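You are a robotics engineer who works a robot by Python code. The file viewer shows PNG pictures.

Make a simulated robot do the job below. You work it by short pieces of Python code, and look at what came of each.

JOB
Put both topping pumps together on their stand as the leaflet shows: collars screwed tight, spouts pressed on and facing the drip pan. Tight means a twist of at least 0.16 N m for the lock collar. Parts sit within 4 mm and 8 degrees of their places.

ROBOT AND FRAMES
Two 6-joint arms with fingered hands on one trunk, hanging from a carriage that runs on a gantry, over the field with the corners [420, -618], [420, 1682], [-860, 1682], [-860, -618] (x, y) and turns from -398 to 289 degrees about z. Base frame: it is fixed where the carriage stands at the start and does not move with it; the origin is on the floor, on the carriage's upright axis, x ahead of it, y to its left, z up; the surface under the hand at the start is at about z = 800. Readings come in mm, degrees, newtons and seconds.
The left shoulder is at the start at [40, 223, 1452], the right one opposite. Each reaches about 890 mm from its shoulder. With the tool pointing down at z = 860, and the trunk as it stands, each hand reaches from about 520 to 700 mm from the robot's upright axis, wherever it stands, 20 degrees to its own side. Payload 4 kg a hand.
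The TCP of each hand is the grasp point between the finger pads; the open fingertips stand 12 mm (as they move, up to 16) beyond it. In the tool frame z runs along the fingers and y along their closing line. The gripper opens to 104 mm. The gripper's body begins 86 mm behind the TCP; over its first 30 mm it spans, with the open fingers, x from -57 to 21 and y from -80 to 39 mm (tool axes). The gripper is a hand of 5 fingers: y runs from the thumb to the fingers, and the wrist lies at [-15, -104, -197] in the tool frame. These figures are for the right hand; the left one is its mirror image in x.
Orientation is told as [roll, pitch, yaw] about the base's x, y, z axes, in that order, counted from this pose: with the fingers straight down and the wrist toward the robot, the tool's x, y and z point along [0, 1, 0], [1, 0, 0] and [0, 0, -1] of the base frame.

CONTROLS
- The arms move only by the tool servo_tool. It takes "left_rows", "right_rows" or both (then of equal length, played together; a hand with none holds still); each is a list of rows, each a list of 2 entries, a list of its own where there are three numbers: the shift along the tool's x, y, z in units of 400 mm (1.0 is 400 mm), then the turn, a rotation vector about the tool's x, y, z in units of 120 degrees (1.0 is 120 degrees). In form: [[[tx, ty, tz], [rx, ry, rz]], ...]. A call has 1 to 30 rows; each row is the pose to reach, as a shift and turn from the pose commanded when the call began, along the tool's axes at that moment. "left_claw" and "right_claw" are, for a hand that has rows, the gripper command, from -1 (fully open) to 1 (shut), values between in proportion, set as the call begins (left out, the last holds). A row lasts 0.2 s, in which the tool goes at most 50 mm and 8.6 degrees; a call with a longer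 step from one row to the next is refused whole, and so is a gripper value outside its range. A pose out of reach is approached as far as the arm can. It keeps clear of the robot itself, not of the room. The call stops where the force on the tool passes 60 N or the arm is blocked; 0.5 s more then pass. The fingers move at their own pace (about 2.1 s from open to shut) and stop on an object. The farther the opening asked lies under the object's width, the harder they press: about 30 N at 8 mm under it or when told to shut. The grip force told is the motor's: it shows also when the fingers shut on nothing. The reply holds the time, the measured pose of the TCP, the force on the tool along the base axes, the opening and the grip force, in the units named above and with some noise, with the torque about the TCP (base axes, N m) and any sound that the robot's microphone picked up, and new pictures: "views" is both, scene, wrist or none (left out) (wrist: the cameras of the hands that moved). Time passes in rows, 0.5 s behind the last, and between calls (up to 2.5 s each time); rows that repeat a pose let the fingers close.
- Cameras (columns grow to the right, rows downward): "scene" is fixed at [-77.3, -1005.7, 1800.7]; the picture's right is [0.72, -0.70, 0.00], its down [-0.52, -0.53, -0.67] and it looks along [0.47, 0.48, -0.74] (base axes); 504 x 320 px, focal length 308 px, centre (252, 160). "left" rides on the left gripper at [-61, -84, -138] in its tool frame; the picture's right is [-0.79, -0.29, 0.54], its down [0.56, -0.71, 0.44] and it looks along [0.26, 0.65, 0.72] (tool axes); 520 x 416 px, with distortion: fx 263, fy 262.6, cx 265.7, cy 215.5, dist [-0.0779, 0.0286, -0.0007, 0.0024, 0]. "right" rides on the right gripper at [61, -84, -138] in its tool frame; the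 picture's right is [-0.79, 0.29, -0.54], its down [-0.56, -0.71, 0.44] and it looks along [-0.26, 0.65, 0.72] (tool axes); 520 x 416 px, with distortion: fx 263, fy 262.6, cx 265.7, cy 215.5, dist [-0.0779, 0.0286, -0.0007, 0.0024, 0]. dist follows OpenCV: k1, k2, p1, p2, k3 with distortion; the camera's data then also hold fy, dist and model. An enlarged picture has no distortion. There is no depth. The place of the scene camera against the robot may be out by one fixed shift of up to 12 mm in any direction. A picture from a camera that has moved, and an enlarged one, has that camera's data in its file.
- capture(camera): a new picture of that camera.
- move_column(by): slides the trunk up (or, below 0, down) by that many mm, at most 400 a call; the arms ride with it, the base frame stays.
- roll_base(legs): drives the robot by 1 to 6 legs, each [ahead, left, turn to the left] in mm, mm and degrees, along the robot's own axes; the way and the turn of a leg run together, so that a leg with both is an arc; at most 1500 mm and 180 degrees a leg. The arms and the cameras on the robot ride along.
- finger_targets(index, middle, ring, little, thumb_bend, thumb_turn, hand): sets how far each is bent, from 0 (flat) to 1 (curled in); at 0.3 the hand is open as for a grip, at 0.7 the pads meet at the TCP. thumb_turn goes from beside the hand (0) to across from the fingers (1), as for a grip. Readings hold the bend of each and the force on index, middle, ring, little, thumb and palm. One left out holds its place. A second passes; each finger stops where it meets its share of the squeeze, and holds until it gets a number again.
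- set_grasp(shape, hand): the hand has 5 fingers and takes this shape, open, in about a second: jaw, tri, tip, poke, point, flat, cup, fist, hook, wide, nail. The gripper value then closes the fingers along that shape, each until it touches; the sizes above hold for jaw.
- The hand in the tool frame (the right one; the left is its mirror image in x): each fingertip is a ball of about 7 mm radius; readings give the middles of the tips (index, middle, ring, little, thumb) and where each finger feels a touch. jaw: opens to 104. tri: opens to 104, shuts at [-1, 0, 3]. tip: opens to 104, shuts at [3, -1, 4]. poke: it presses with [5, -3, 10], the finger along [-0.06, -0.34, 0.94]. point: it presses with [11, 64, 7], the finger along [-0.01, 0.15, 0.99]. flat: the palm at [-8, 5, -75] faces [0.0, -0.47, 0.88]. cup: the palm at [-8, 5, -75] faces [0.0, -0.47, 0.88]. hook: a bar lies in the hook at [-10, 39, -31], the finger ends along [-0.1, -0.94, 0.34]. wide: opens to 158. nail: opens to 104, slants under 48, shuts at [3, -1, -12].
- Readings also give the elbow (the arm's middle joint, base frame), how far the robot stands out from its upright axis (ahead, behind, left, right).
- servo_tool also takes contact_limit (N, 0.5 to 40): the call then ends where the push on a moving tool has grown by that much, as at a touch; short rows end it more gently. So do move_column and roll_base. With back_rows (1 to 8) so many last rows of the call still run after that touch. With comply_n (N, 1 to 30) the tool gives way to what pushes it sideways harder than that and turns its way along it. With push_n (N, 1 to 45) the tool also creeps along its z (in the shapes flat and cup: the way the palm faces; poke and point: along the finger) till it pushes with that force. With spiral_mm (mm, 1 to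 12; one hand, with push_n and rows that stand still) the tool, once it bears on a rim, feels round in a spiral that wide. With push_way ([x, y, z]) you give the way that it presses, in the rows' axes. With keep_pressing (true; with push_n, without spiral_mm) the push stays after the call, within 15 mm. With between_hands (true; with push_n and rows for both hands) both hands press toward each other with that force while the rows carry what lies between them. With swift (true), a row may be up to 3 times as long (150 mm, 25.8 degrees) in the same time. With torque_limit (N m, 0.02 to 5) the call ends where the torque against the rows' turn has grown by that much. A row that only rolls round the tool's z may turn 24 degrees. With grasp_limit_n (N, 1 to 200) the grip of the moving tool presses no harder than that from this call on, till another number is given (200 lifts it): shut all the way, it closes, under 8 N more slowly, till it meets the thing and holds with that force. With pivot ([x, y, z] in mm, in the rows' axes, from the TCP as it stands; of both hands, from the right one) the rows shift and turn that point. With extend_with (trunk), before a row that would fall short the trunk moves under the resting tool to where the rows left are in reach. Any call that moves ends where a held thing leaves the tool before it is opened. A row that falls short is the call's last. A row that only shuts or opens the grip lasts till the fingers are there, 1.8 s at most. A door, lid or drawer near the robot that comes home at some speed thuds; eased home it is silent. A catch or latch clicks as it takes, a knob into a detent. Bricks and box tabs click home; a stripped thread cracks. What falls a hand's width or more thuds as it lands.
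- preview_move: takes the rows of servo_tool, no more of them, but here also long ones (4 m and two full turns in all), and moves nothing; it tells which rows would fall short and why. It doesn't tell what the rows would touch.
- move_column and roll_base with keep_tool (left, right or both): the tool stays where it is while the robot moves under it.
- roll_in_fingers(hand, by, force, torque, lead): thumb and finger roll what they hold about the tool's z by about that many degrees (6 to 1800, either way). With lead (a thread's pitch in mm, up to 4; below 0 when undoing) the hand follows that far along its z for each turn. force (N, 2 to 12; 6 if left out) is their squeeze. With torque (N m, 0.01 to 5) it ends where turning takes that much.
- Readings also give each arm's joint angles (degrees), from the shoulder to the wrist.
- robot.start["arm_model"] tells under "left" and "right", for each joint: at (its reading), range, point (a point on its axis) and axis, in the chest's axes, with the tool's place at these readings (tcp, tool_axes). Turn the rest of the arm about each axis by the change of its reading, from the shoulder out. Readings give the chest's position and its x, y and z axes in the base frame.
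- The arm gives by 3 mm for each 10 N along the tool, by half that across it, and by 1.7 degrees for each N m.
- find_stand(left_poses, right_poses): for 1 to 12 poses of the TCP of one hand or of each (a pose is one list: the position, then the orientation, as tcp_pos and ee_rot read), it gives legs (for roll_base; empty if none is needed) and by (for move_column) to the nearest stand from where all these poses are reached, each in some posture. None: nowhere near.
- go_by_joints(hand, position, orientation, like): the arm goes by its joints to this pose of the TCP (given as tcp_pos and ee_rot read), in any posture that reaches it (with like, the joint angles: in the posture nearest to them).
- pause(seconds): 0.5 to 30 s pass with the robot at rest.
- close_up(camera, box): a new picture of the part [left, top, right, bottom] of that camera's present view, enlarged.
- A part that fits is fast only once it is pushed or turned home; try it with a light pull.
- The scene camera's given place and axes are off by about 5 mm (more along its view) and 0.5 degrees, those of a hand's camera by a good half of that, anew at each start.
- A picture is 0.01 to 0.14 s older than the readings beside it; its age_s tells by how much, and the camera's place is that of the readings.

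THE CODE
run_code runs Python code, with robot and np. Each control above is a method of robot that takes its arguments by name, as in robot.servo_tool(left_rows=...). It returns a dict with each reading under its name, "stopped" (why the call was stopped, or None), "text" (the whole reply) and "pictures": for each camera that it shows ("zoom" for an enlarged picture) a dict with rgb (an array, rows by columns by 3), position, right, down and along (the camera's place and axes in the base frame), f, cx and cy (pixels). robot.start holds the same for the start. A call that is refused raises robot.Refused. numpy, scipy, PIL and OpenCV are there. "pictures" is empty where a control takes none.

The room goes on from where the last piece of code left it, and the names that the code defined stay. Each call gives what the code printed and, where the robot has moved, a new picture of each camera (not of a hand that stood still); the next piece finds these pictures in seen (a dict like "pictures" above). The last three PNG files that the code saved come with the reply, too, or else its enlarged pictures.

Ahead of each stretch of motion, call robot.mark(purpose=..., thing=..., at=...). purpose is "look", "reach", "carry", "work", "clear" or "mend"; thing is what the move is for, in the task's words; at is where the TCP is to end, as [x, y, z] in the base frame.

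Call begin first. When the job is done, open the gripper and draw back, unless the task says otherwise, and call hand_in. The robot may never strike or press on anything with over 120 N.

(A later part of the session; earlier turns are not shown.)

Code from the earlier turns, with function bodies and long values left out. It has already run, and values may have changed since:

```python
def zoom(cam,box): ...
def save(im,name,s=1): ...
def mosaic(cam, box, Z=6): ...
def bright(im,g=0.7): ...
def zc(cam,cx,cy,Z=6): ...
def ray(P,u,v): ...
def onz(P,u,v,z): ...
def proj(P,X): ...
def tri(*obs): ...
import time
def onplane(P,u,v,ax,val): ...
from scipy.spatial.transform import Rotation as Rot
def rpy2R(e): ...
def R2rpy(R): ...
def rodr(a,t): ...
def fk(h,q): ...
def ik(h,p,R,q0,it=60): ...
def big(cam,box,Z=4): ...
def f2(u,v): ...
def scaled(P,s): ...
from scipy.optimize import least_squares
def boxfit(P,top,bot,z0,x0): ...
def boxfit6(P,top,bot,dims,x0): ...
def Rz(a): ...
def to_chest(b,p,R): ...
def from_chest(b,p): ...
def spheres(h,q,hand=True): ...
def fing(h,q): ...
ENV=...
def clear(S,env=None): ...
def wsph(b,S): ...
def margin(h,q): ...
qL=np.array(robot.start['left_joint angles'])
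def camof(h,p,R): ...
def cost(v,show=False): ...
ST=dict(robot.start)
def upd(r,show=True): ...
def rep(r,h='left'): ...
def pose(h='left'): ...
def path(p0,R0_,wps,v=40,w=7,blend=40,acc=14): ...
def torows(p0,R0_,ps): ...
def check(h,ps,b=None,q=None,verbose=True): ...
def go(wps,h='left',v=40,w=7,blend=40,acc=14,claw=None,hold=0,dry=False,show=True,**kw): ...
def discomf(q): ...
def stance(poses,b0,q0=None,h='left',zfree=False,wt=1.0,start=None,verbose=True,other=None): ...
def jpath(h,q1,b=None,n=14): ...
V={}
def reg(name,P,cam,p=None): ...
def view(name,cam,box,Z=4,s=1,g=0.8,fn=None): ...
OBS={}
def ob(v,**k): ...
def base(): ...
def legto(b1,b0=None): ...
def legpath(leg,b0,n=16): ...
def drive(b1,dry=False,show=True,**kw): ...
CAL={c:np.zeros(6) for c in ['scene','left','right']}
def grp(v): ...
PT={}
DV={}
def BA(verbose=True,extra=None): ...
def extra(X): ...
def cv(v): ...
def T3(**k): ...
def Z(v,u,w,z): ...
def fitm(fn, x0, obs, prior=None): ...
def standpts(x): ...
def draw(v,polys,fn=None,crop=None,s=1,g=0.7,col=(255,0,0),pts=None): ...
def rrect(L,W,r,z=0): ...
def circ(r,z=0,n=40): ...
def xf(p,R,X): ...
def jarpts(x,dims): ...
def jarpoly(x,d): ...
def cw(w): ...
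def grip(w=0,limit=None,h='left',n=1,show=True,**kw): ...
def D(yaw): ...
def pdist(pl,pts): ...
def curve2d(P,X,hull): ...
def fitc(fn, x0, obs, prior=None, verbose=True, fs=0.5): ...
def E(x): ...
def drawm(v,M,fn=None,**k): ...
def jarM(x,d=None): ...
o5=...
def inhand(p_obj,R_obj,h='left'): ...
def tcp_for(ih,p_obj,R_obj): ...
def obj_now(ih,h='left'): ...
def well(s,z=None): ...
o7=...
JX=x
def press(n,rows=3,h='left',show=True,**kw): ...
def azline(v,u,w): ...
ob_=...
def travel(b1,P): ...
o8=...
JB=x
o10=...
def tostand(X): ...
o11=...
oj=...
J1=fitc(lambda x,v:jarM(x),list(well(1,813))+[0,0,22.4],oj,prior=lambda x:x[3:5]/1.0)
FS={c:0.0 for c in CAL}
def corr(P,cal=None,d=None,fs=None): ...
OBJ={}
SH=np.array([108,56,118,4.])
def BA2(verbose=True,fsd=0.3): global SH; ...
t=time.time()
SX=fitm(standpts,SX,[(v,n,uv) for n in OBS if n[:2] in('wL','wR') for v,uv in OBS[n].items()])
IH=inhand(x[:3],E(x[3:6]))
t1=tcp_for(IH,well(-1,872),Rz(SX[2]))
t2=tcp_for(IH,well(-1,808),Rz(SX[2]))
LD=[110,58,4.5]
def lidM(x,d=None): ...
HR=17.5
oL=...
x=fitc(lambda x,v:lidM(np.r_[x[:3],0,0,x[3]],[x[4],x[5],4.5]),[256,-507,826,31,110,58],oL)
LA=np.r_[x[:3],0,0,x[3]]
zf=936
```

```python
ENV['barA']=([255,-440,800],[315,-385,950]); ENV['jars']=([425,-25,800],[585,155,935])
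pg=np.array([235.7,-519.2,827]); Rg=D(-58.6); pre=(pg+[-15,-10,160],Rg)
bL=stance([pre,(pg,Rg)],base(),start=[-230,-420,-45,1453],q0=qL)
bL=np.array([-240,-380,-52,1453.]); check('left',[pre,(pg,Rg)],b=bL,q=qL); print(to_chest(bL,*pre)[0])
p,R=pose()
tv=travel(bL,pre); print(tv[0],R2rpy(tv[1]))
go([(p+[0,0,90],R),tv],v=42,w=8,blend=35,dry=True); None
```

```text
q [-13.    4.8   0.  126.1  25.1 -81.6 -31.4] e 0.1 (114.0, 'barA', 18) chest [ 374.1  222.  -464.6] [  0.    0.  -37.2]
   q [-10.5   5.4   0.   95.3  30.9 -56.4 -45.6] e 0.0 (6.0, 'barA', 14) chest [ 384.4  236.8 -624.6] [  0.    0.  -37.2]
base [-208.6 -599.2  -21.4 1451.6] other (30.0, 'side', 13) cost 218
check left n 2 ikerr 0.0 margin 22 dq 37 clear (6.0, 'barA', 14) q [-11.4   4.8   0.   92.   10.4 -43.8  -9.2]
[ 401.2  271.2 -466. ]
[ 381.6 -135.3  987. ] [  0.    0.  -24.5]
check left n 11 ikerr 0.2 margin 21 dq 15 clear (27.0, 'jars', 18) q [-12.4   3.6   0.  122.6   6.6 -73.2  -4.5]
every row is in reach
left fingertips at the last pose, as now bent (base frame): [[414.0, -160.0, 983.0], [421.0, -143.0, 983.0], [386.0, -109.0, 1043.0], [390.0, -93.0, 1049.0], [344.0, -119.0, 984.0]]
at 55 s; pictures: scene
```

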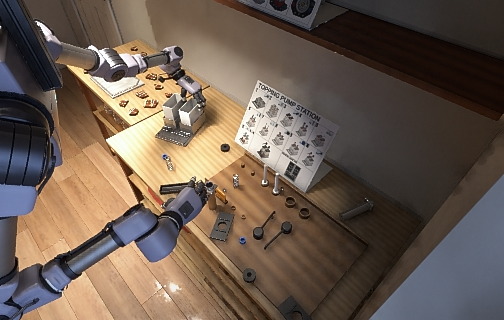

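```python
ENV['barA']=([263,-432,800],[312,-390,942])
pre=(pg+[-10,-10,175],Rg); bL=np.array([-255,-380,-52,1453.])
tv=travel(bL,pre)
robot.mark(purpose='reach',thing='first lid',at=[float(a) for a in pg])
go([(p+[0,0,95],R),tv],v=42,w=8,blend=35)
drive(bL)
go([(pg+[0,0,60],Rg)],v=36,claw=cw(80))
view('l12','left',[200,150,480,416],4,g=0.7)
view('r12','right',[60,200,220,380],6,g=0.7)
```

```text
t 58.1 stop: None
  left [396.7, -123.8, 1001.7] [0.0, -0.3, -24.4] F [0.6, -0.1, -0.4] T [-0.01, -0.01, -0.01] w 65.6 g 0.0 ff [0.0, 0.0, 0.1, 0.1, 0.1, 0.0]
  | left joints allow a turn about the tool's z of: [100.0, -40.0]
leg [ -78.8 -191.1  -34.1] {'left': (47.0, 'barA', 21), 'right': (117.0, 'barA', 20)} ymin -380 tcp max x 397 end [ 224.6 -528.4 1001.7]
t 60.3 stop: None
  left [226.9, -527.7, 1001.8] [0.0, -0.1, -58.7] F [-0.4, 0.0, 0.6] T [0.0, 0.01, -0.01] w 65.6 g 0.0 ff [0.1, 0.0, 0.0, 0.1, 0.0, 0.0]
t 62.0 stop: None
  left [235.9, -520.6, 886.8] [0.0, -0.1, -58.7] F [-0.1, -0.2, 0.9] T [0.02, -0.01, 0.01] w 79.5 g 0.2 ff [0.0, 0.1, 0.0, 0.1, 0.0, 0.0]
  | left joints allow a turn about the tool's z of: [120.0, -160.0]
at 62 s; pictures: scene, right, left, l12.png, r12.png
```

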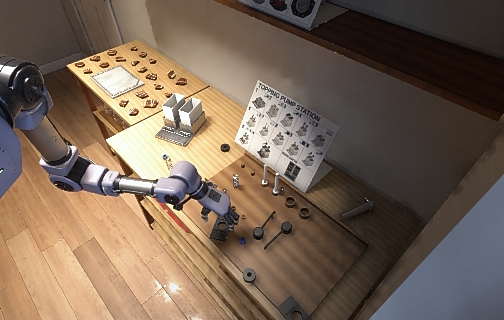

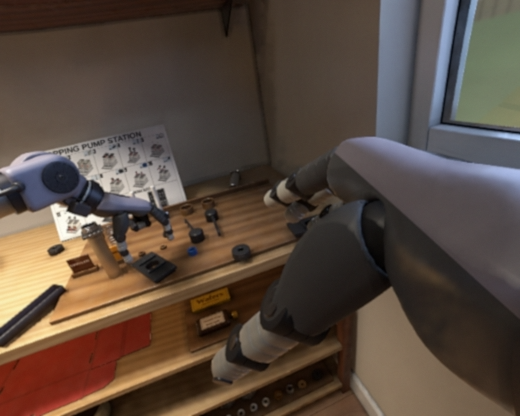

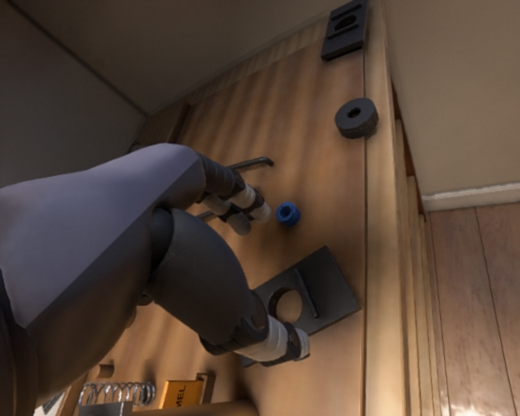

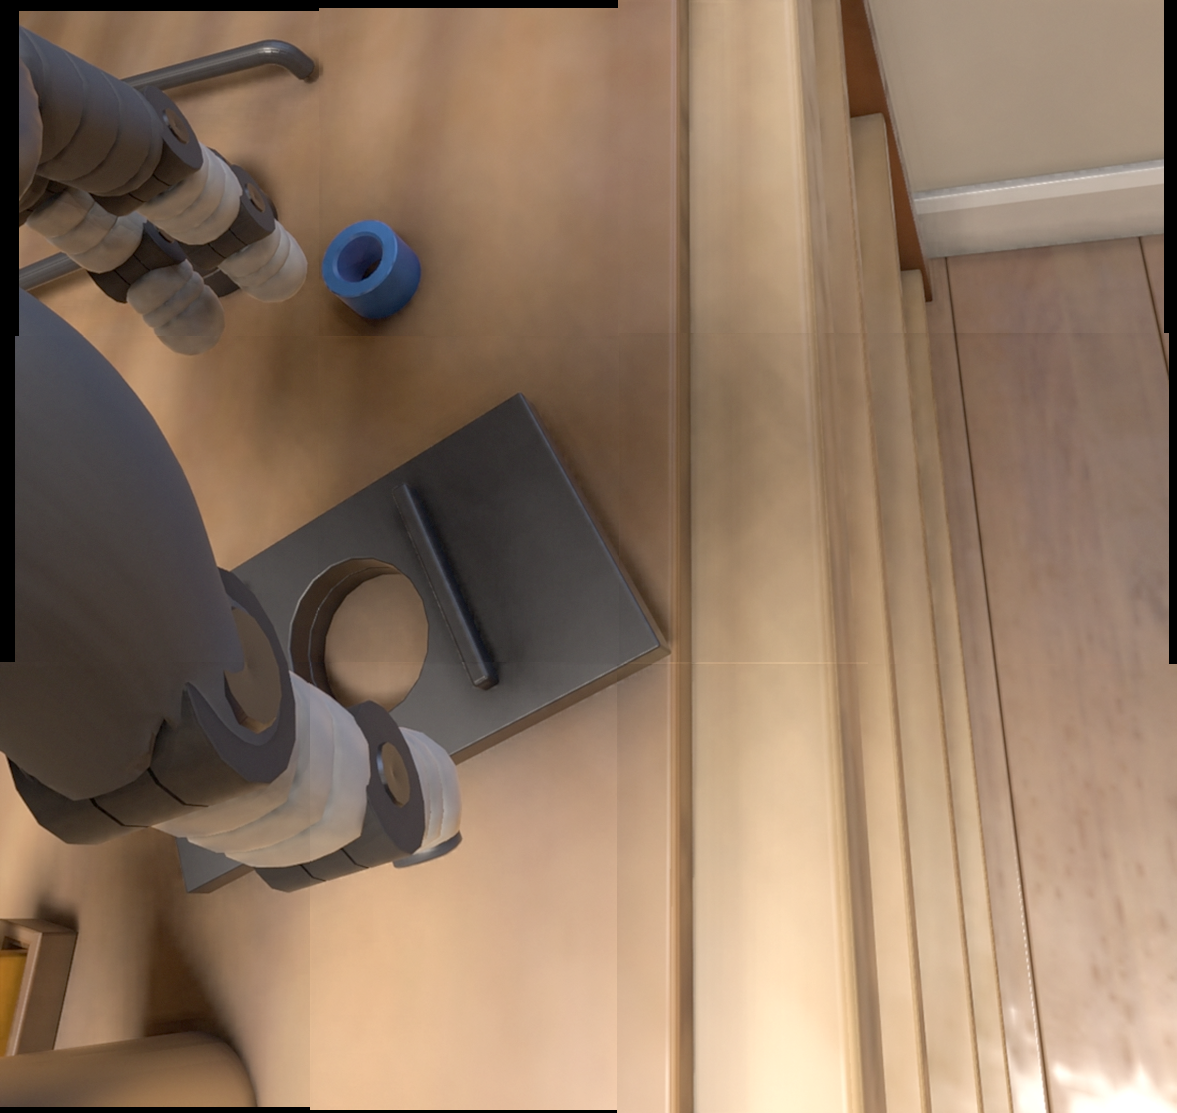

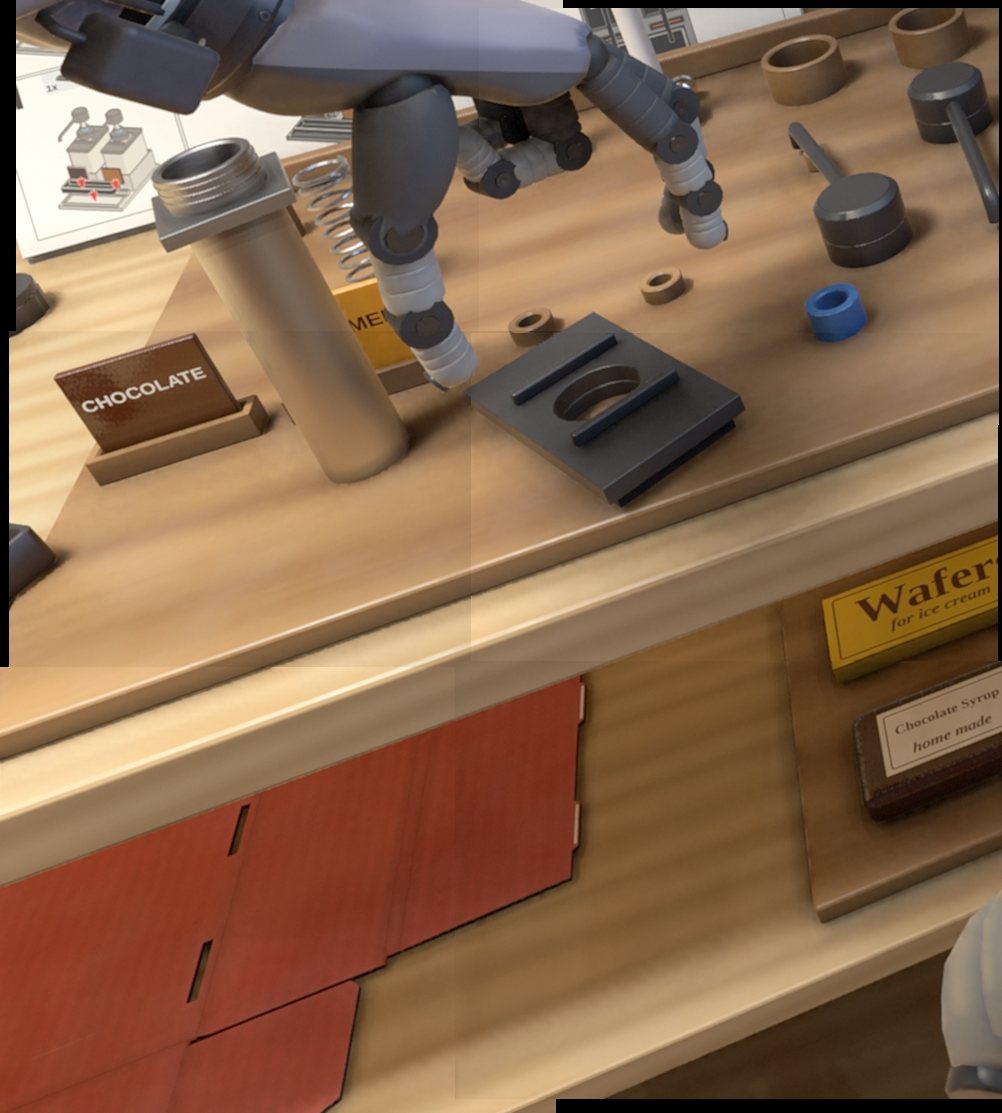

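```python
def lidM(x,d=None):
    d=LD if d is None else d; R=E(x[3:6]); t=xf(x[:3],R,rrect(d[0],d[1],0.3,0)); b=xf(x[:3],R,rrect(d[0],d[1],0.3,-d[2]))
    M=dict(H=np.r_[t,b],top=t,hole=xf(x[:3],R,circ(d[3],0)))
    for a,m in [(1,'p'),(-1,'m')]:
        for b_,n in [(1,'p'),(-1,'m')]:
            M['P'+m+n]=xf(x[:3],R,[[a*d[0]/2,b_*d[1]/2,0]]); M['Pb'+m+n]=xf(x[:3],R,[[a*d[0]/2,b_*d[1]/2,-d[2]]])
    return M
LD=[110,58,4.5,17.5]
o12=[('l12','Pmm',(520,392)),('l12','Pmp',(661,646)),('l12','Pbmp',(670,653)),('l12','Ppp',(187,890)),('l12','top',[(240,565),(400,466),(460,753),(560,700)]),('l12','hole',[(360,557),(310,587),(289,645),(428,630),(405,574),(410,695)]),
 ('r12','Ppm',(594,312)),('r12','Pmm',(741,394)),('r12','Pbmm',(746,406)),('r12','Pmp',(605,489)),('r12','Pbmp',(611,501)),('r12','Ppp',(466,388)),
 ('D2','Ppp',(283,856)),('D2','Ppm',(461,897)),('D2','Pmp',(163,1164))]
x=fitc(lambda x,v:lidM(np.r_[x[:3],0,0,x[3]],x[4:8]),[256,-507,826,31]+LD,o12); LA=np.r_[x[:3],0,0,x[3]]; LD=list(x[4:8])
view('l12b','left',[300,0,400,145],6,g=0.6)
drawm('l12',lidM(LA),'a.png',crop=(150,360,720,920),s=1.5); None
```

```text
fit [257.16, -505.88, 825.19, 30.93, 109.59, 57.88, 5.88, 16.63] sd [0.2, 0.09, 0.24, 0.11, 0.31, 0.19, 0.33, 0.17] 
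 res [0.0, -0.2, -0.1, -0.4, -0.1, -0.7, 0.7, 0.2, 0.0, -0.0, 0.8, 0.7, -0.1, 0.1, 0.6, -0.5, -0.4, 0.4, 0.0, -0.1, -0.2, 0.2, -0.3, 0.2, -0.6, 0.2, -0.6, 0.3, -1.3, 1.5, 0.7, -0.2, 0.7, -0.3, -0.1, -0.4]
at 62 s; pictures: l12b.png, a.png
```

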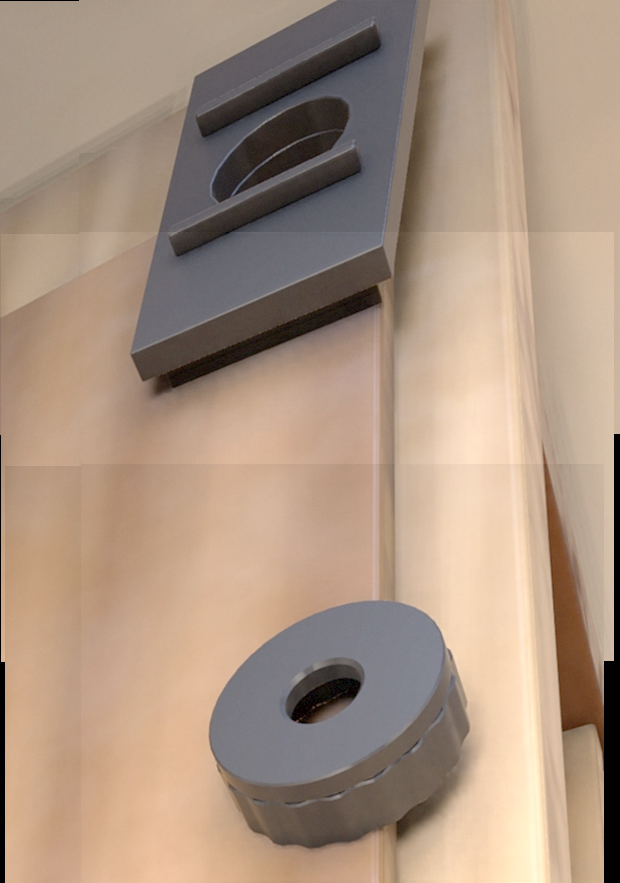

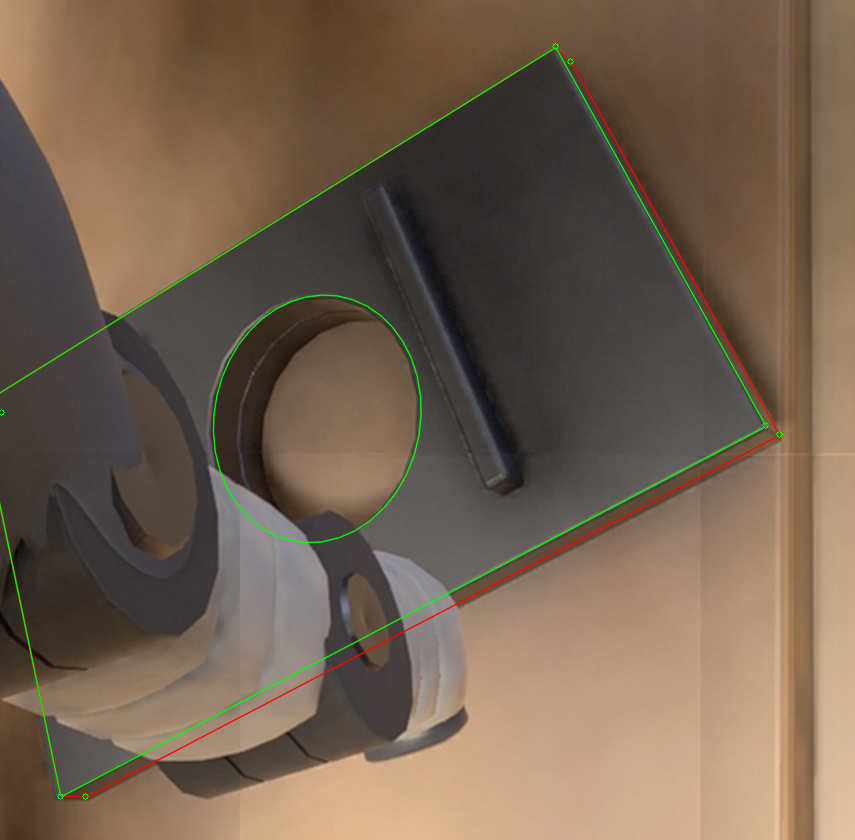

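```python
LD=[110,58,6,16.7]
pg=LA[:3]+Rz(LA[5])@[-21,0,0]; pg[2]=826.2; Rg=D(LA[5]-90)
go([(pg+[0,0,12],Rg)],v=25)
r=go([(pg,Rg)],v=5,acc=5,contact_limit=3)
r=grip(0,12,n=8)
print(r['left_fingertips'])
view('l13','left',[170,170,420,380],4,g=0.7)
drawm('l13',lidM(LA),'a.png'); None
```

```text
t 63.2 stop: None
  left [239.1, -514.7, 838.0] [0.0, -0.1, -58.7] F [0.6, 0.2, 0.1] T [0.0, -0.02, -0.06] w 79.5 g 0.1 ff [0.0, 0.0, 0.0, 0.0, 0.0, 0.1]
  | left joints allow a turn about the tool's z of: [160.0, -170.0]
t 64.3 stop: None
  left [237.9, -516.5, 826.8] [0.1, -0.1, -59.3] F [-0.4, 0.5, -0.4] T [-0.02, -0.01, -0.01] w 79.5 g 0.1 ff [0.0, 0.1, 0.1, 0.1, 0.1, 0.0]
  | left joints allow a turn about the tool's z of: [160.0, -170.0]
t 67.2 stop: None
  left [237.9, -516.5, 826.8] [0.1, -0.1, -59.3] F [0.7, 0.1, 0.0] T [-0.01, 0.0, -0.05] w 52.1 g 12.5 ff [5.5, 5.7, 0.0, 0.1, 11.0, 0.0]
  | left_touch: [[-9.2, 28.8, 3.5], [10.3, 29.8, 3.1], -, -, [1.7, -28.6, 2.4]]
  | left joints allow a turn about the tool's z of: [160.0, -170.0]
[[-8.6, 34.7, 4.1], [10.3, 34.4, 4.5], [27.0, -4.8, -66.1], [43.0, -7.4, -70.1], [1.2, -33.8, 3.1]]
at 67 s; pictures: scene, left, l13.png, a.png
```

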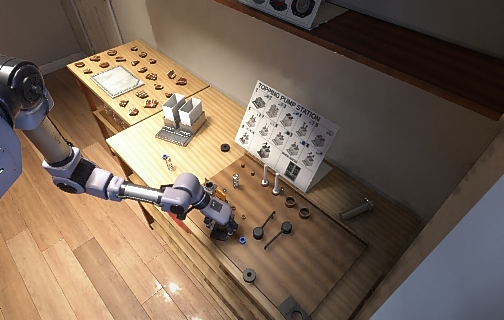

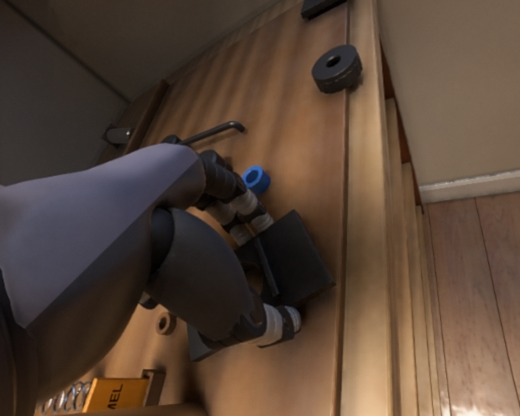

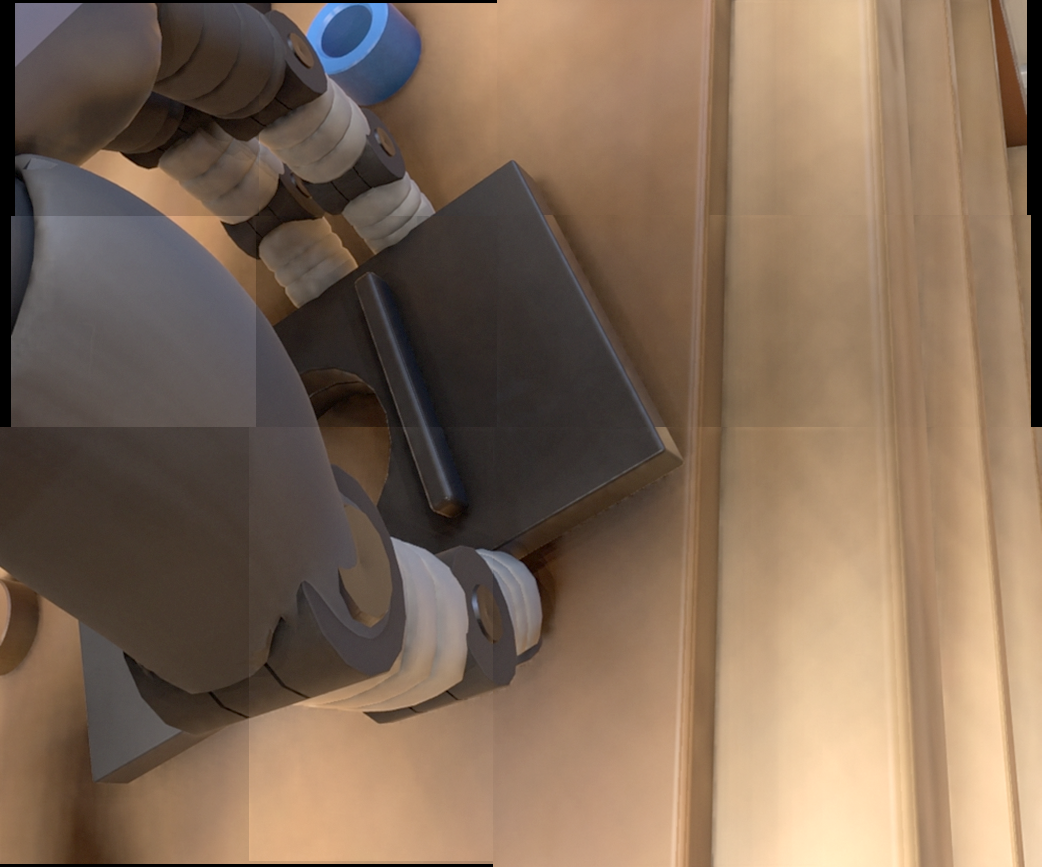

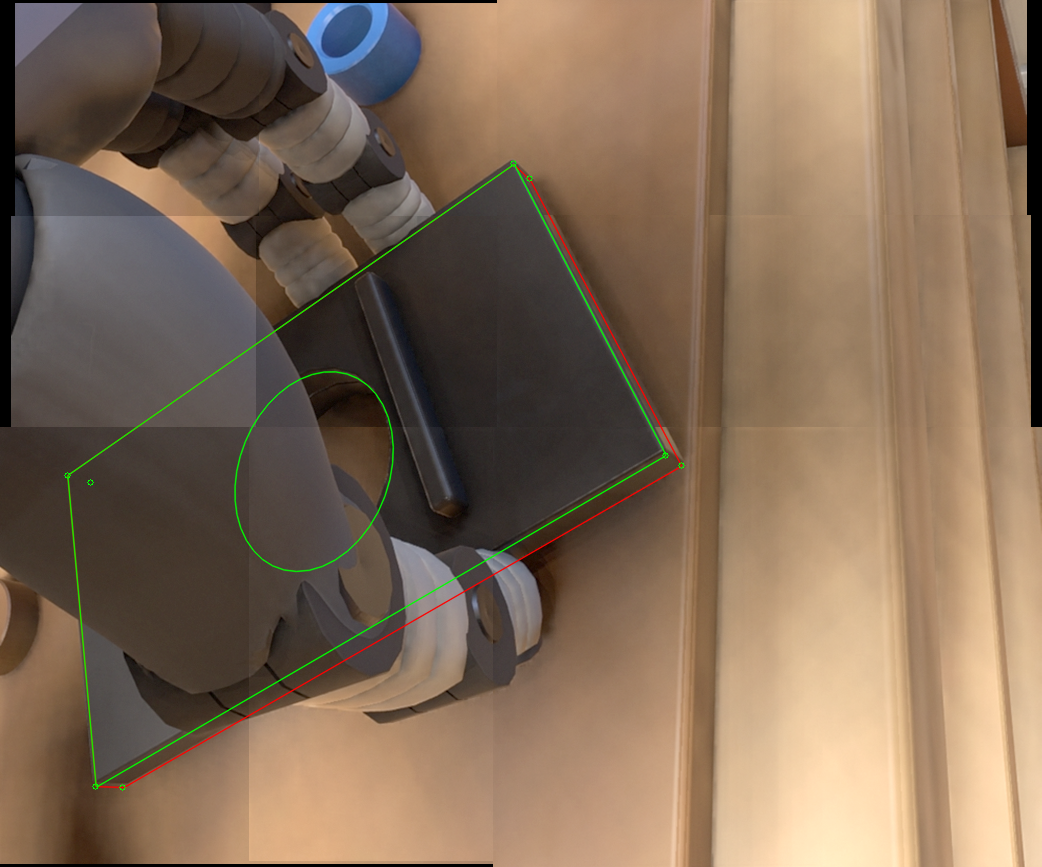

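```python
IH=inhand(LA[:3],E(LA[3:6]))
J1=OBJ['j1']['x']; top1=J1[:3]+[0,0,118]
tg=tcp_for(IH,top1+[0,0,20],Rz(J1[5])); print(tg[0],R2rpy(tg[1]))
bS=np.array([-120,-255,-15,1453.]); check('left',[tg],b=bS,q=qL)
robot.mark(purpose='carry',thing='first lid',at=[float(a) for a in tg[0]-[0,0,20]])
p,R=pose()
hov=(tg[0]+[-10,-60,60],tg[1])
tv=travel(bS,hov); print(tv[0],R2rpy(tv[1]))
go([(p+[-3,-5,150],R),tv],v=42,w=8,blend=40,dry=True); None
```

```text
[468.7  99.3 953.6] [  0.1  -0.1 -68.4]
check left n 1 ikerr 0.0 margin 39 dq 72 clear (62.0, 'jars', 18) q [ 16.3  40.5   0.   68.9  73.4 -76.2 -71.3]
[ 386.1 -495.1 1013.6] [   0.1   -0.1 -105.5]
check left n 12 ikerr 0.2 margin 26 dq 12 clear (14.0, 'barA', 16) q [ 11.   41.7   0.   89.9  71.3 -78.3 -53.7]
every row is in reach
left fingertips at the last pose, as now bent (base frame): [[370.0, -526.0, 1009.0], [388.0, -532.0, 1009.0], [415.0, -499.0, 1079.0], [431.0, -500.0, 1083.0], [398.0, -464.0, 1010.0]]
at 67 s; pictures: scene
```

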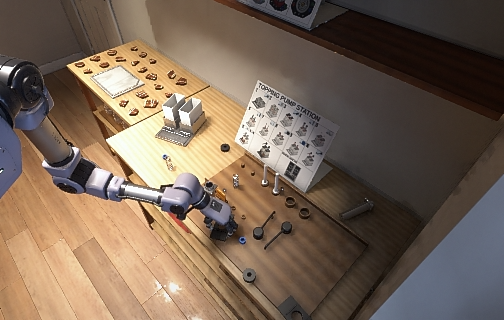

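```python
def bfor(p,hd,c=(440,320)):
    d=Rz(hd)@[c[0],c[1],0]; return np.array([p[0]-d[0],p[1]-d[1],hd,1453.])
def carry(wps,b1,v=42,w=8,blend=40,claw=None,dry=False):
    # wps: arm waypoints now; then drive
    go(wps,v=v,w=w,blend=blend,claw=claw,dry=dry,show=False)
    if not dry: drive(b1,show=False); rep(ST)
bS=bfor(tg[0],-50,(450,340)); print(bS); check('left',[tg],b=bS,q=qL)
p,R=pose()
hov=(tg[0]+[-15,-45,55],tg[1])
tv=travel(bS,hov); print(tv[0],R2rpy(tv[1]))
carry([(p+[-3,-5,140],R),tv],bS)
go([tg],v=25)
view('l14','left',[170,170,440,400],4)
view('r14','right',[70,190,200,330],6,1.3)
view('s14','scene',[145,75,229,128],6,2.5,1.0)
```

```text
[ -81.   225.5  -50.  1453. ]
check left n 1 ikerr 0.0 margin 37 dq 30 clear (62.0, 'jars', 18) q [ -5.6  21.3   0.  107.3  29.6 -64.1 -13.2]
[ 275.1 -571.3 1008.6] [  0.1  -0.1 -70.5]
leg [-363.2  514.7    2.1] {'left': (54.0, 'barA', 21), 'right': (245.0, 'side', 18)} ymin -380 tcp max x 454 end [ 453.8   53.6 1008.4]
t 72.9 stop: None
  left [451.9, 50.4, 1009.1] [-0.5, 0.0, -68.8] F [0.2, 0.7, -0.8] T [-0.01, 0.0, 0.03] w 52.1 g 11.4 ff [5.6, 6.1, 0.1, 0.0, 11.6, 0.0]
  | left_touch: [[-8.8, 29.3, 4.0], [9.7, 28.9, 4.5], -, -, [0.1, -29.0, 3.4]]
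t 74.5 stop: None
  left [470.6, 98.6, 953.8] [0.4, 0.1, -68.3] F [-0.2, 0.0, -0.9] T [0.04, 0.02, 0.01] w 52.1 g 12.3 ff [5.5, 6.1, 0.0, 0.0, 11.6, 0.0]
  | left_touch: [[-8.2, 28.8, 4.1], [9.7, 29.0, 3.7], -, -, [-0.2, -29.0, 3.3]]
  | left joints allow a turn about the tool's z of: [90.0, -150.0]
at 74 s; pictures: scene, right, left, l14.png, r14.png, s14.png
```

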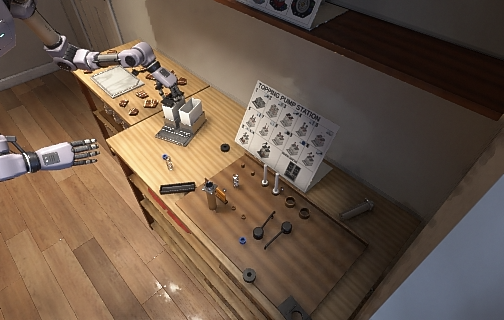

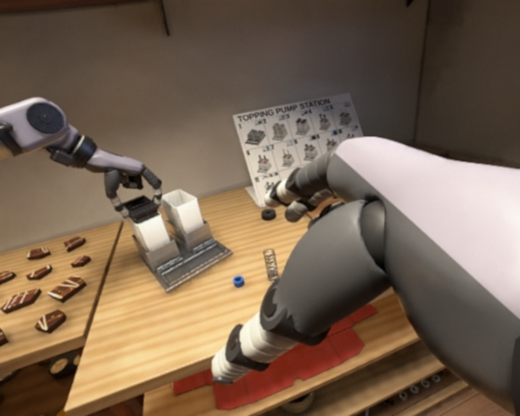

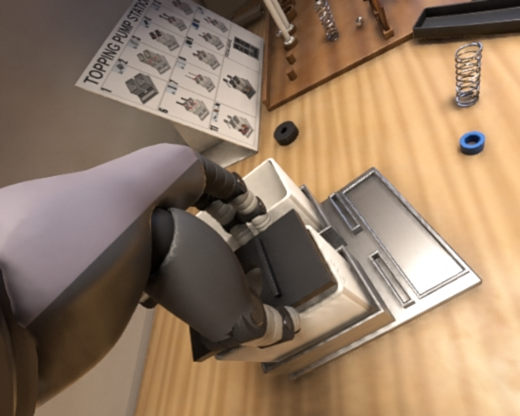

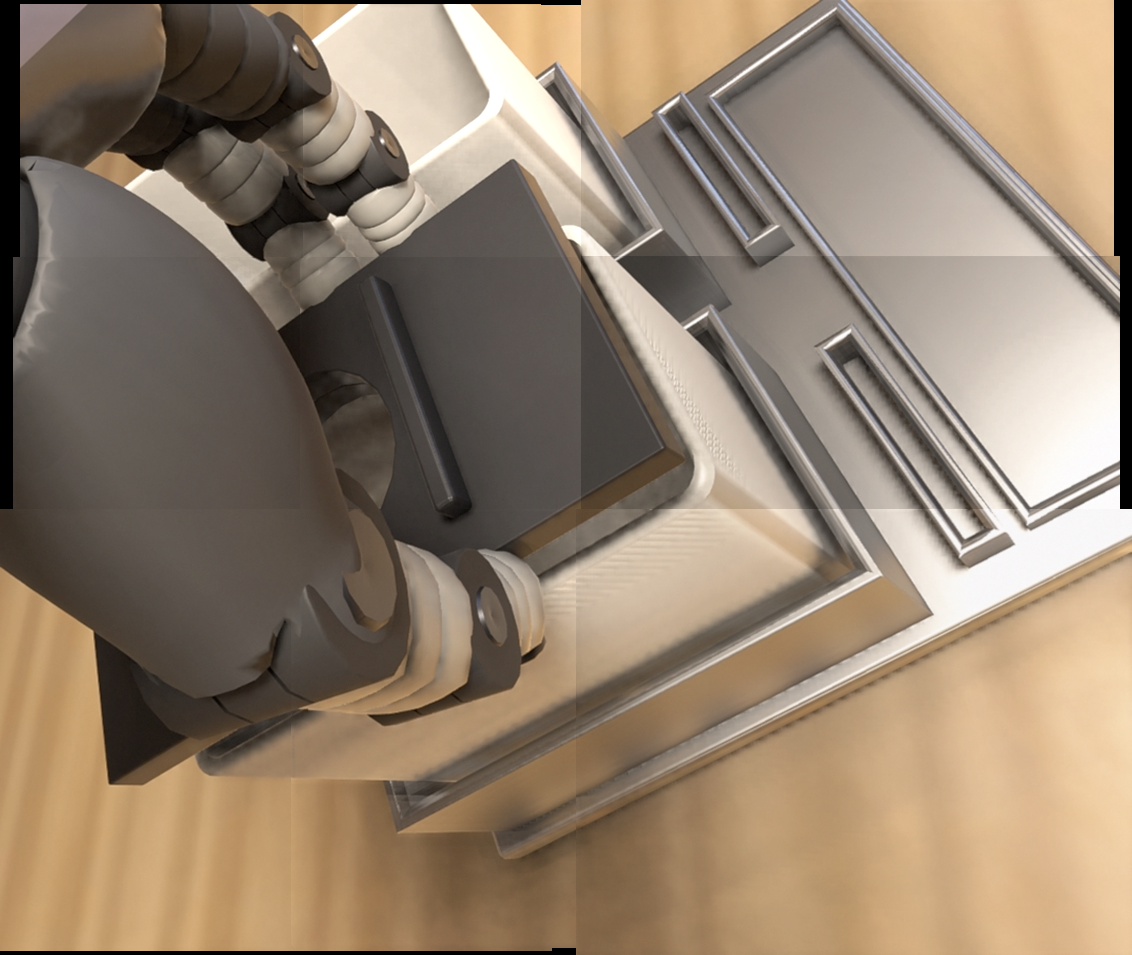

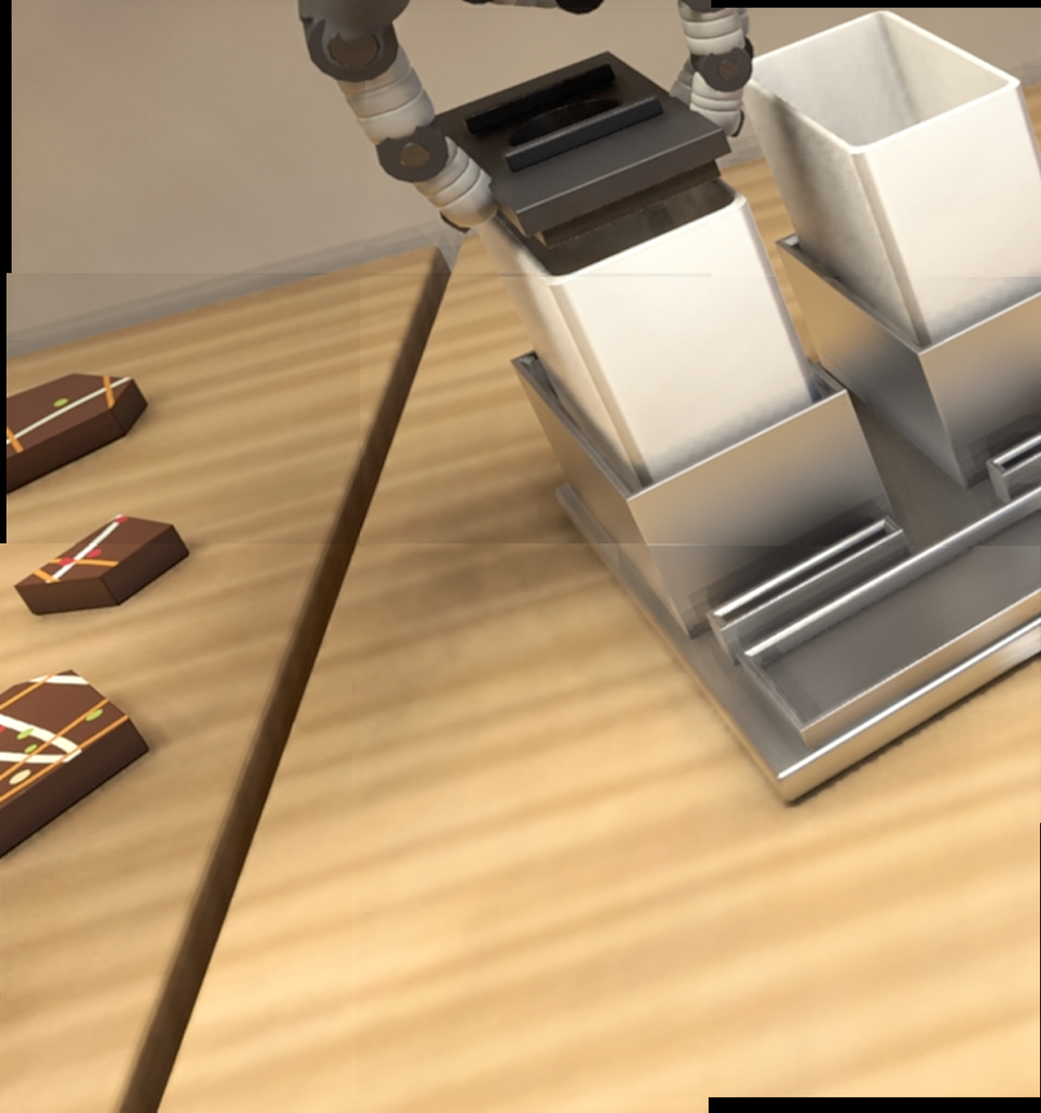

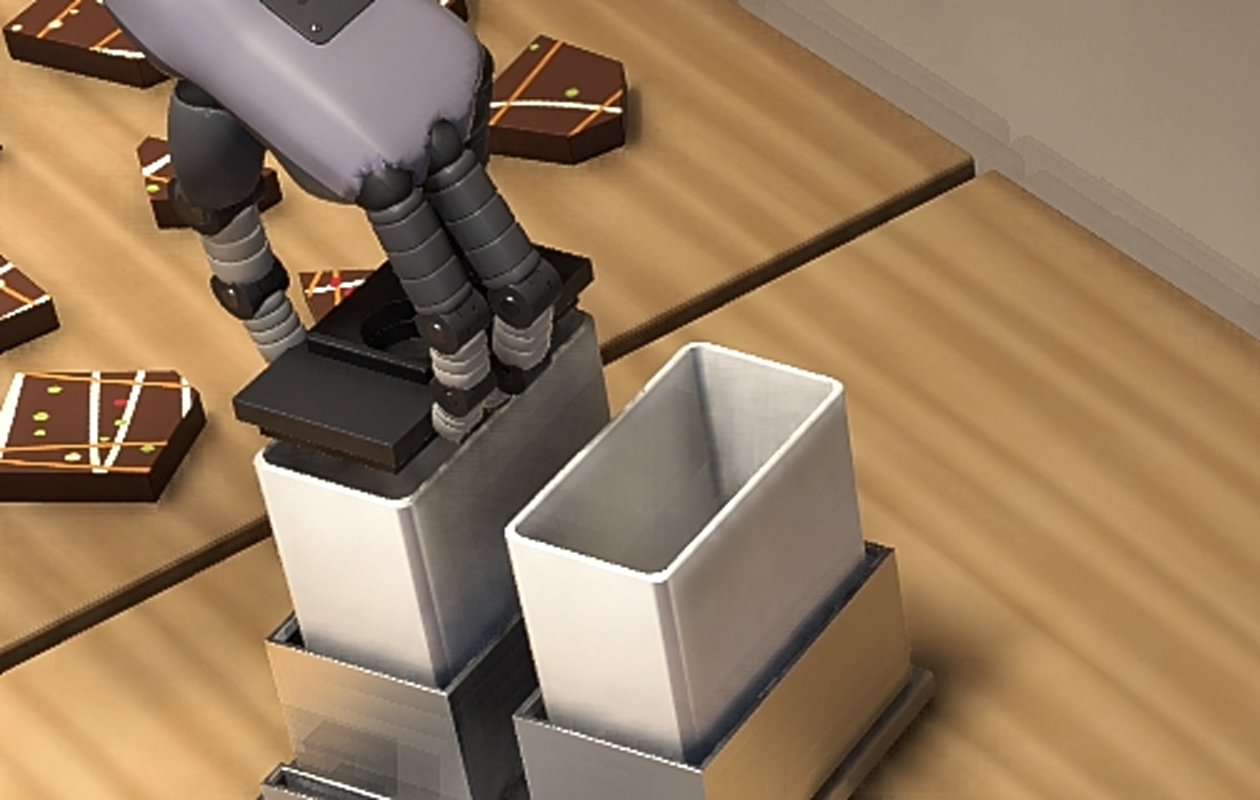

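```python
ob('l14',wRfr=(556,63),wRfl=(663,230),wLfr=(711,304),wLfl=(880,574),wLbl=(398,831))
ob('r14',wLbl=(511,360),wLfl=(628,499),wLfr=(847,389),wRbl=(776,241),wRfl=(918,353),pFL=(777,783),g1=(61,402),g7=(8,715))
del OBS['g7']['r14']
ob('s14',wLfl=(266,641),wLfr=(448,693),wRfl=(513,716),wRfr=(704,770),wRbr=(895,549),g1=(573,92))
o14=[('l14','Pmm',(513,158)),('l14','Pmp',(665,448)),('l14','Pbmp',(685,459)),('l14','Ppp',(108,783)),('l14','top',[(285,323),(400,241),(560,511)]),
('r14','Ppm',(608,51)),('r14','Pmm',(722,130)),('r14','Pbmm',(731,150)),('r14','Pmp',(513,211)),('r14','Pbmp',(526,235)),
('s14','Pmp',(233,401)),('s14','Pbmp',(237,419)),('s14','Pmm',(391,448)),('s14','Pbmm',(395,470)),('s14','Ppm',(591,259))]
oj14=[('l14','top',[(572,225),(650,358),(711,470),(708,497),(600,559),(198,762),(212,775)]),('l14','H',[(320,778),(640,277)]),('r14','top',[(745,200),(650,245),(565,283)]),('r14','H',[(490,245),(780,300),(530,335)]),('s14','top',[(254,460),(330,488),(400,507),(592,316)]),('s14','H',[(280,555),(298,630),(603,380)])]
oj14b=[('s14','top',[(505,533),(600,436),(695,342),(770,359),(843,384),(580,562),(657,583)]),('s14','H',[(527,630),(545,710),(856,480)]),('r14','top',[(752,64),(815,37),(880,11),(950,44),(1020,82),(865,154),(940,122)]),('r14','H',[(1035,130),(775,180)]),('l14','top',[(320,32),(490,68)])]
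x=fitc(lambda x,v:lidM(x),np.r_[top1+[0,0,20],0,0,22],o14); print(obj_now(IH)[0]); XL=x
J1=fitc(lambda x,v:jarM(np.r_[x[:3],0,0,x[3]]),np.r_[J1[:3],22],oj14); J1=np.r_[J1[:3],0,0,J1[3]]
J2=fitc(lambda x,v:jarM(np.r_[x[:3],0,0,x[3]]),np.r_[well(-1,813),22],oj14b); J2=np.r_[J2[:3],0,0,J2[3]]
drawm('l14',{**lidM(XL),'jt':jarM(J1)['top']},'a.png',crop=(80,130,800,850),s=1.3)
drawm('r14',{**lidM(XL),'jt':jarM(J1)['top'],'j2':jarM(J2)['top']},'b.png',crop=(400,0,1041,400),s=1.5); None
```

```text
fit [489.75, 107.39, 953.22, -0.77, 1.45, 21.9] sd [0.16, 0.14, 0.2, 0.36, 0.22, 0.13] 
 res [-0.5, -1.0, 0.2, -0.1, -0.3, -0.2, -0.8, 0.6, -0.8, -1.1, -0.1, 0.3, 1.3, 0.4, 1.2, 0.0, 0.8, 1.0, 3.1, -0.2, 1.7, -0.9, -0.0, -0.8, -0.5, 0.1, -0.5, -0.0, -2.2, 0.3, -0.1]
[491.3 106.1 952.3]
fit [488.72, 107.11, 813.52, 21.33] sd [0.14, 0.15, 0.29, 0.2] 
 res [-0.1, -0.3, 0.4, 1.5, 1.3, -0.2, 1.7, -1.2, -1.3, 1.8, -1.3, -0.8, 0.9, -0.3, 0.2, -0.0, 0.4, 0.7, 0.8, 0.4, -0.1, -0.1]
fit [523.01, 22.53, 814.36, 21.52] sd [0.18, 0.26, 0.18, 0.37] 
 res [0.6, -0.4, 0.5, 1.1, 1.0, 1.0, 1.1, -0.3, -0.0, -0.6, -0.1, 0.7, 1.1, 0.3, 0.2, 0.5, 0.2, -0.1, -1.3, -1.7, 0.1]
at 74 s; pictures: a.png, b.png
```

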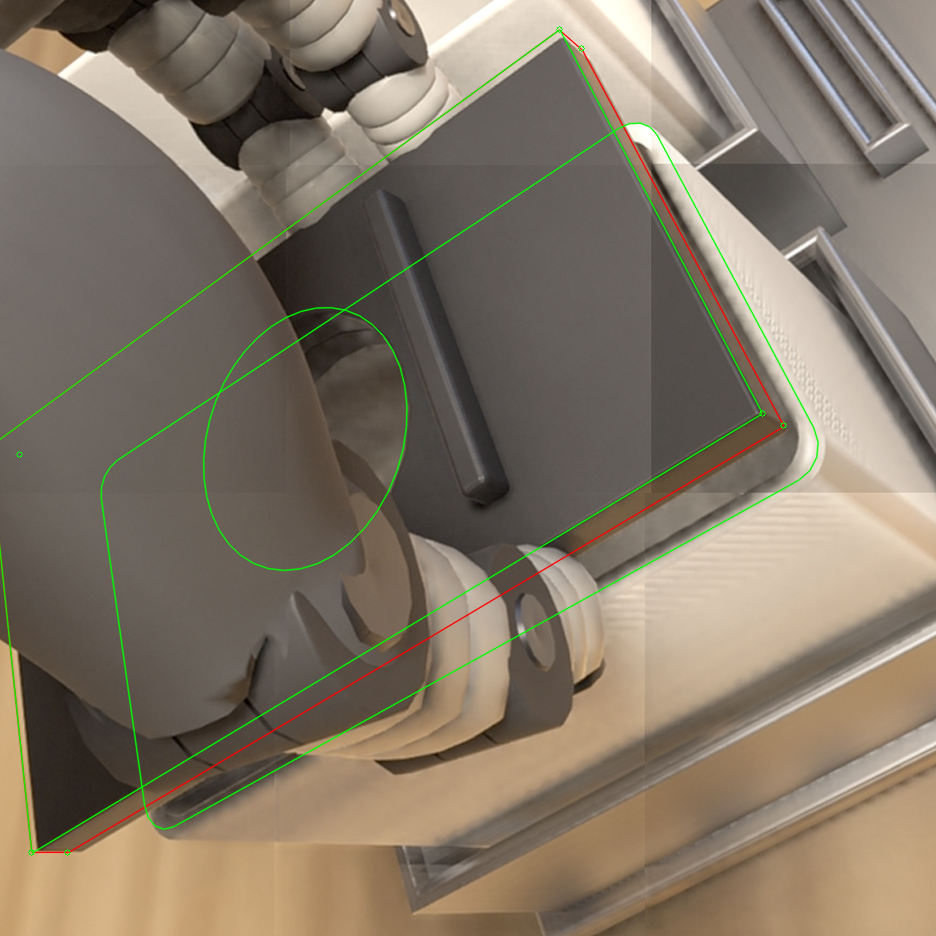

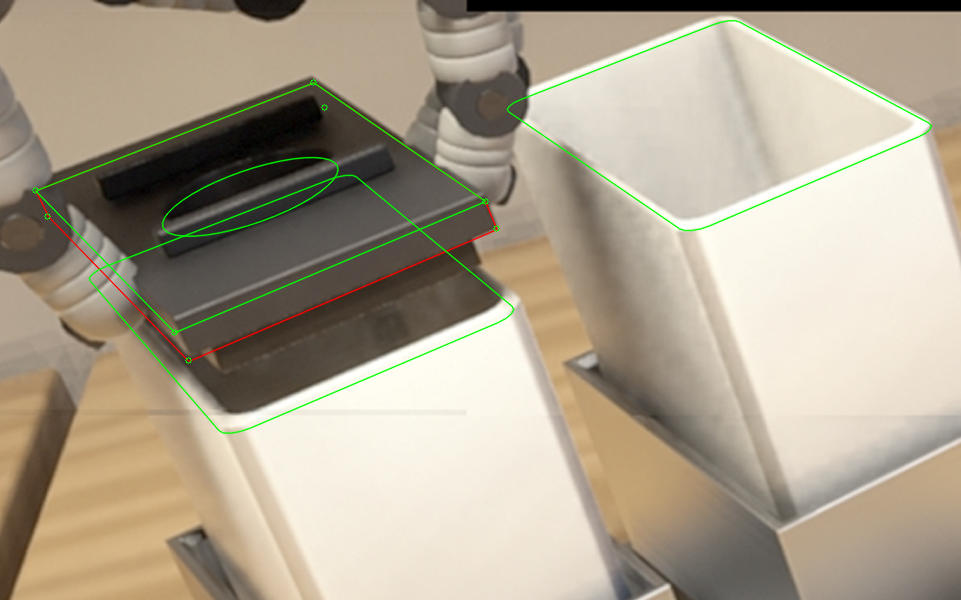

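```python
SH=np.r_[SH[:4],LD]
up=lambda x:np.r_[x[:3],0,0,x[3]]
OBJ['j1']=dict(x=np.r_[J1[:3],J1[5]],obs=oj+oj14,fn=lambda x,sh:jarM(up(x),sh[:4]))
OBJ['j2']=dict(x=np.r_[J2[:3],J2[5]],obs=oj14b,fn=lambda x,sh:jarM(up(x),sh[:4]))
OBJ['lA']=dict(x=np.r_[LA[:3],LA[5]],obs=o12,fn=lambda x,sh:lidM(up(x),sh[4:8]))
OBJ['l14']=dict(x=XL.copy(),obs=o14,fn=lambda x,sh:lidM(x,sh[4:8]))
ob('l12',ringR=(360,258)); ob('r12',ringR=(833,299),ring1=(531,322),ring2=(661,280),barA=(205,161),sp1=(855,195),sp2=(947,81),lf2=(36,253),spring=(321,174)); ob('l12b',collar2=(325,690))
for n in ['lAa','lAb','lAc','lAd']: OBS.pop(n); PT.pop(n)
def extra(X):
    w=[X[n][2] for n in ['wLfl','wLfr','wLbl','wLbr','wRfl','wRfr','wRbl','wRbr']]
    o=list((np.array(w)-np.mean(w))/0.15)
    o+=[(X['pFL'][2]-X['pFR'][2])/0.2,(X['peg1'][2]-X['peg2'][2])/0.2,(X['p1'][2]-X['p2'][2])/0.3,(X['leafTL'][2]-X['leafTR'][2])/0.3,(X['lf2'][2]-X['leaf2'][2])/0.3,(X['ring1'][2]-X['ring2'][2])/0.2,(X['ball'][2]-X['ball2'][2])/0.2]
    return np.array(o)
t=time.time(); names=BA2(); print(time.time()-t)
for k in ['j1','j2','lA','l14']: print(k,OBJ[k]['x'])
print({v:np.round(DV[grp(v)],2).tolist() for v in ['l14','r14','l12','r12']})
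print(PT['wLfl'],PT['ringL'],PT['ringR'],PT['ball'],PT['collar'],PT['collar2'],PT['leafBL'])
```

```text
scene [-3.73, -3.73, 9.26, 0.69, 0.1, -0.01] sd [1.63, 1.76, 2.7, 0.08, 0.07, 0.05] fs 0.07 0.24
left [1.1, -0.34, -0.57, 0.03, -0.15, 0.08] sd [0.66, 0.72, 0.94, 0.08, 0.08, 0.07] fs 0.03 0.19
right [-0.71, 1.84, 3.08, 0.14, -0.32, -0.08] sd [0.76, 0.98, 1.12, 0.07, 0.08, 0.05] fs -0.01 0.21
j5 rms 0.36; j7 rms 0.67; j8 rms 0.49; j10 rms 0.48; j11 rms 0.52; j1 rms 0.68; j2 rms 0.69; lA rms 0.49; l14 rms 0.51; 
SH [108.2  56.8 117.6   4.7 109.   57.4   6.7  16.6] outl {('lf6', 'Rr'): [-5.0, -0.0], ('sp2', 'S1'): [-1.0, 3.0], ('lf4', 'l11'): [8.0, 6.0], ('pFR', 'l11'): [-4.0, -2.0], ('p2', 'l7b'): [1.0, -4.0], ('g1', 'r1'): [5.0, 0.0], ('lf2', 'r12'): [4.0, -13.0], ('wLbl', 'r2'): [-5.0, 1.0], ('railtop', 'r2'): [-2.0, 3.0], ('ball2', 'r3'): [3.0, 1.0], ('lf3', 's2'): [4.0, 0.0]}
max dv [0.42, 0.78, 0.92, 0.09, 0.14, 0.15]
18.60197401046753
j1 [489.3 106.9 813.6  21.7]
j2 [523.5  23.1 813.6  21.7]
lA [ 256.5 -506.   827.    30.7]
l14 [489.6 107.  953.6   0.2   1.3  21.9]
{'l14': [-0.42, -0.27, -0.04, 0.03, -0.04, 0.01], 'r14': [0.08, 0.14, 0.06, -0.09, 0.02, -0.03], 'l12': [0.03, -0.22, 0.07, 0.03, -0.0, -0.02], 'r12': [-0.21, -0.01, 0.01, 0.03, -0.04, 0.11]}
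[420.1 115.8 864.8] [306.3 -55.7 813.5] [ 270.7 -597.9  826. ] [ 368.3 -387.8  820.4] [ 533.2 -199.6  816.8] [ 201.3 -703.   829. ] [ 595.8 -192.7  805.3]
at 74 s; pictures: none, as the robot has not moved
```

```python
del OBS['lf2']['r12']
LD=[109.3,57.5,6.6,16.6]; JD=list(SH[:4])
J1=up(OBJ['j1']['x']); J2=up(OBJ['j2']['x']); XL=OBJ['l14']['x']; IH=inhand(XL[:3],E(XL[3:]))
top1=J1[:3]+[0,0,JD[2]]; top2=J2[:3]+[0,0,JD[2]]
r=go([tcp_for(IH,top1+[0,0,16],Rz(J1[5])),tcp_for(IH,top1+[0,0,2],Rz(J1[5]))],v=4,w=1,blend=2,acc=3,contact_limit=3)
print(obj_now(IH)[0],top1)
view('r15','right',[115,185,185,245],6,2)
```

```text
t 76.2 stop: stopped in row 6 (left hand): the force on the tool changed by as much as was asked; the commanded pose now lies on the row's line, as far along as the tool got
  left [469.2, 98.9, 937.9] [1.3, -0.2, -68.3] F [-0.6, 0.9, 0.6] T [-0.02, 0.02, 0.0] w 51.6 g 11.8 ff [6.1, 5.1, 0.0, 0.0, 11.5, 0.0]
  | left_touch: [[-9.0, 28.1, 3.7], [9.9, 29.2, 4.5], -, -, [0.1, -29.4, 3.9]]
  | left joints allow a turn about the tool's z of: [100.0, -150.0]
  | stopped in row 6 (left hand): the force on the tool changed by as much as was asked; the commanded pose now lies on the row's line, as far along as the tool got
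[488.2 107.3 938. ] [489.3 106.9 931.2]
at 76 s; pictures: scene, left, r15.png
```

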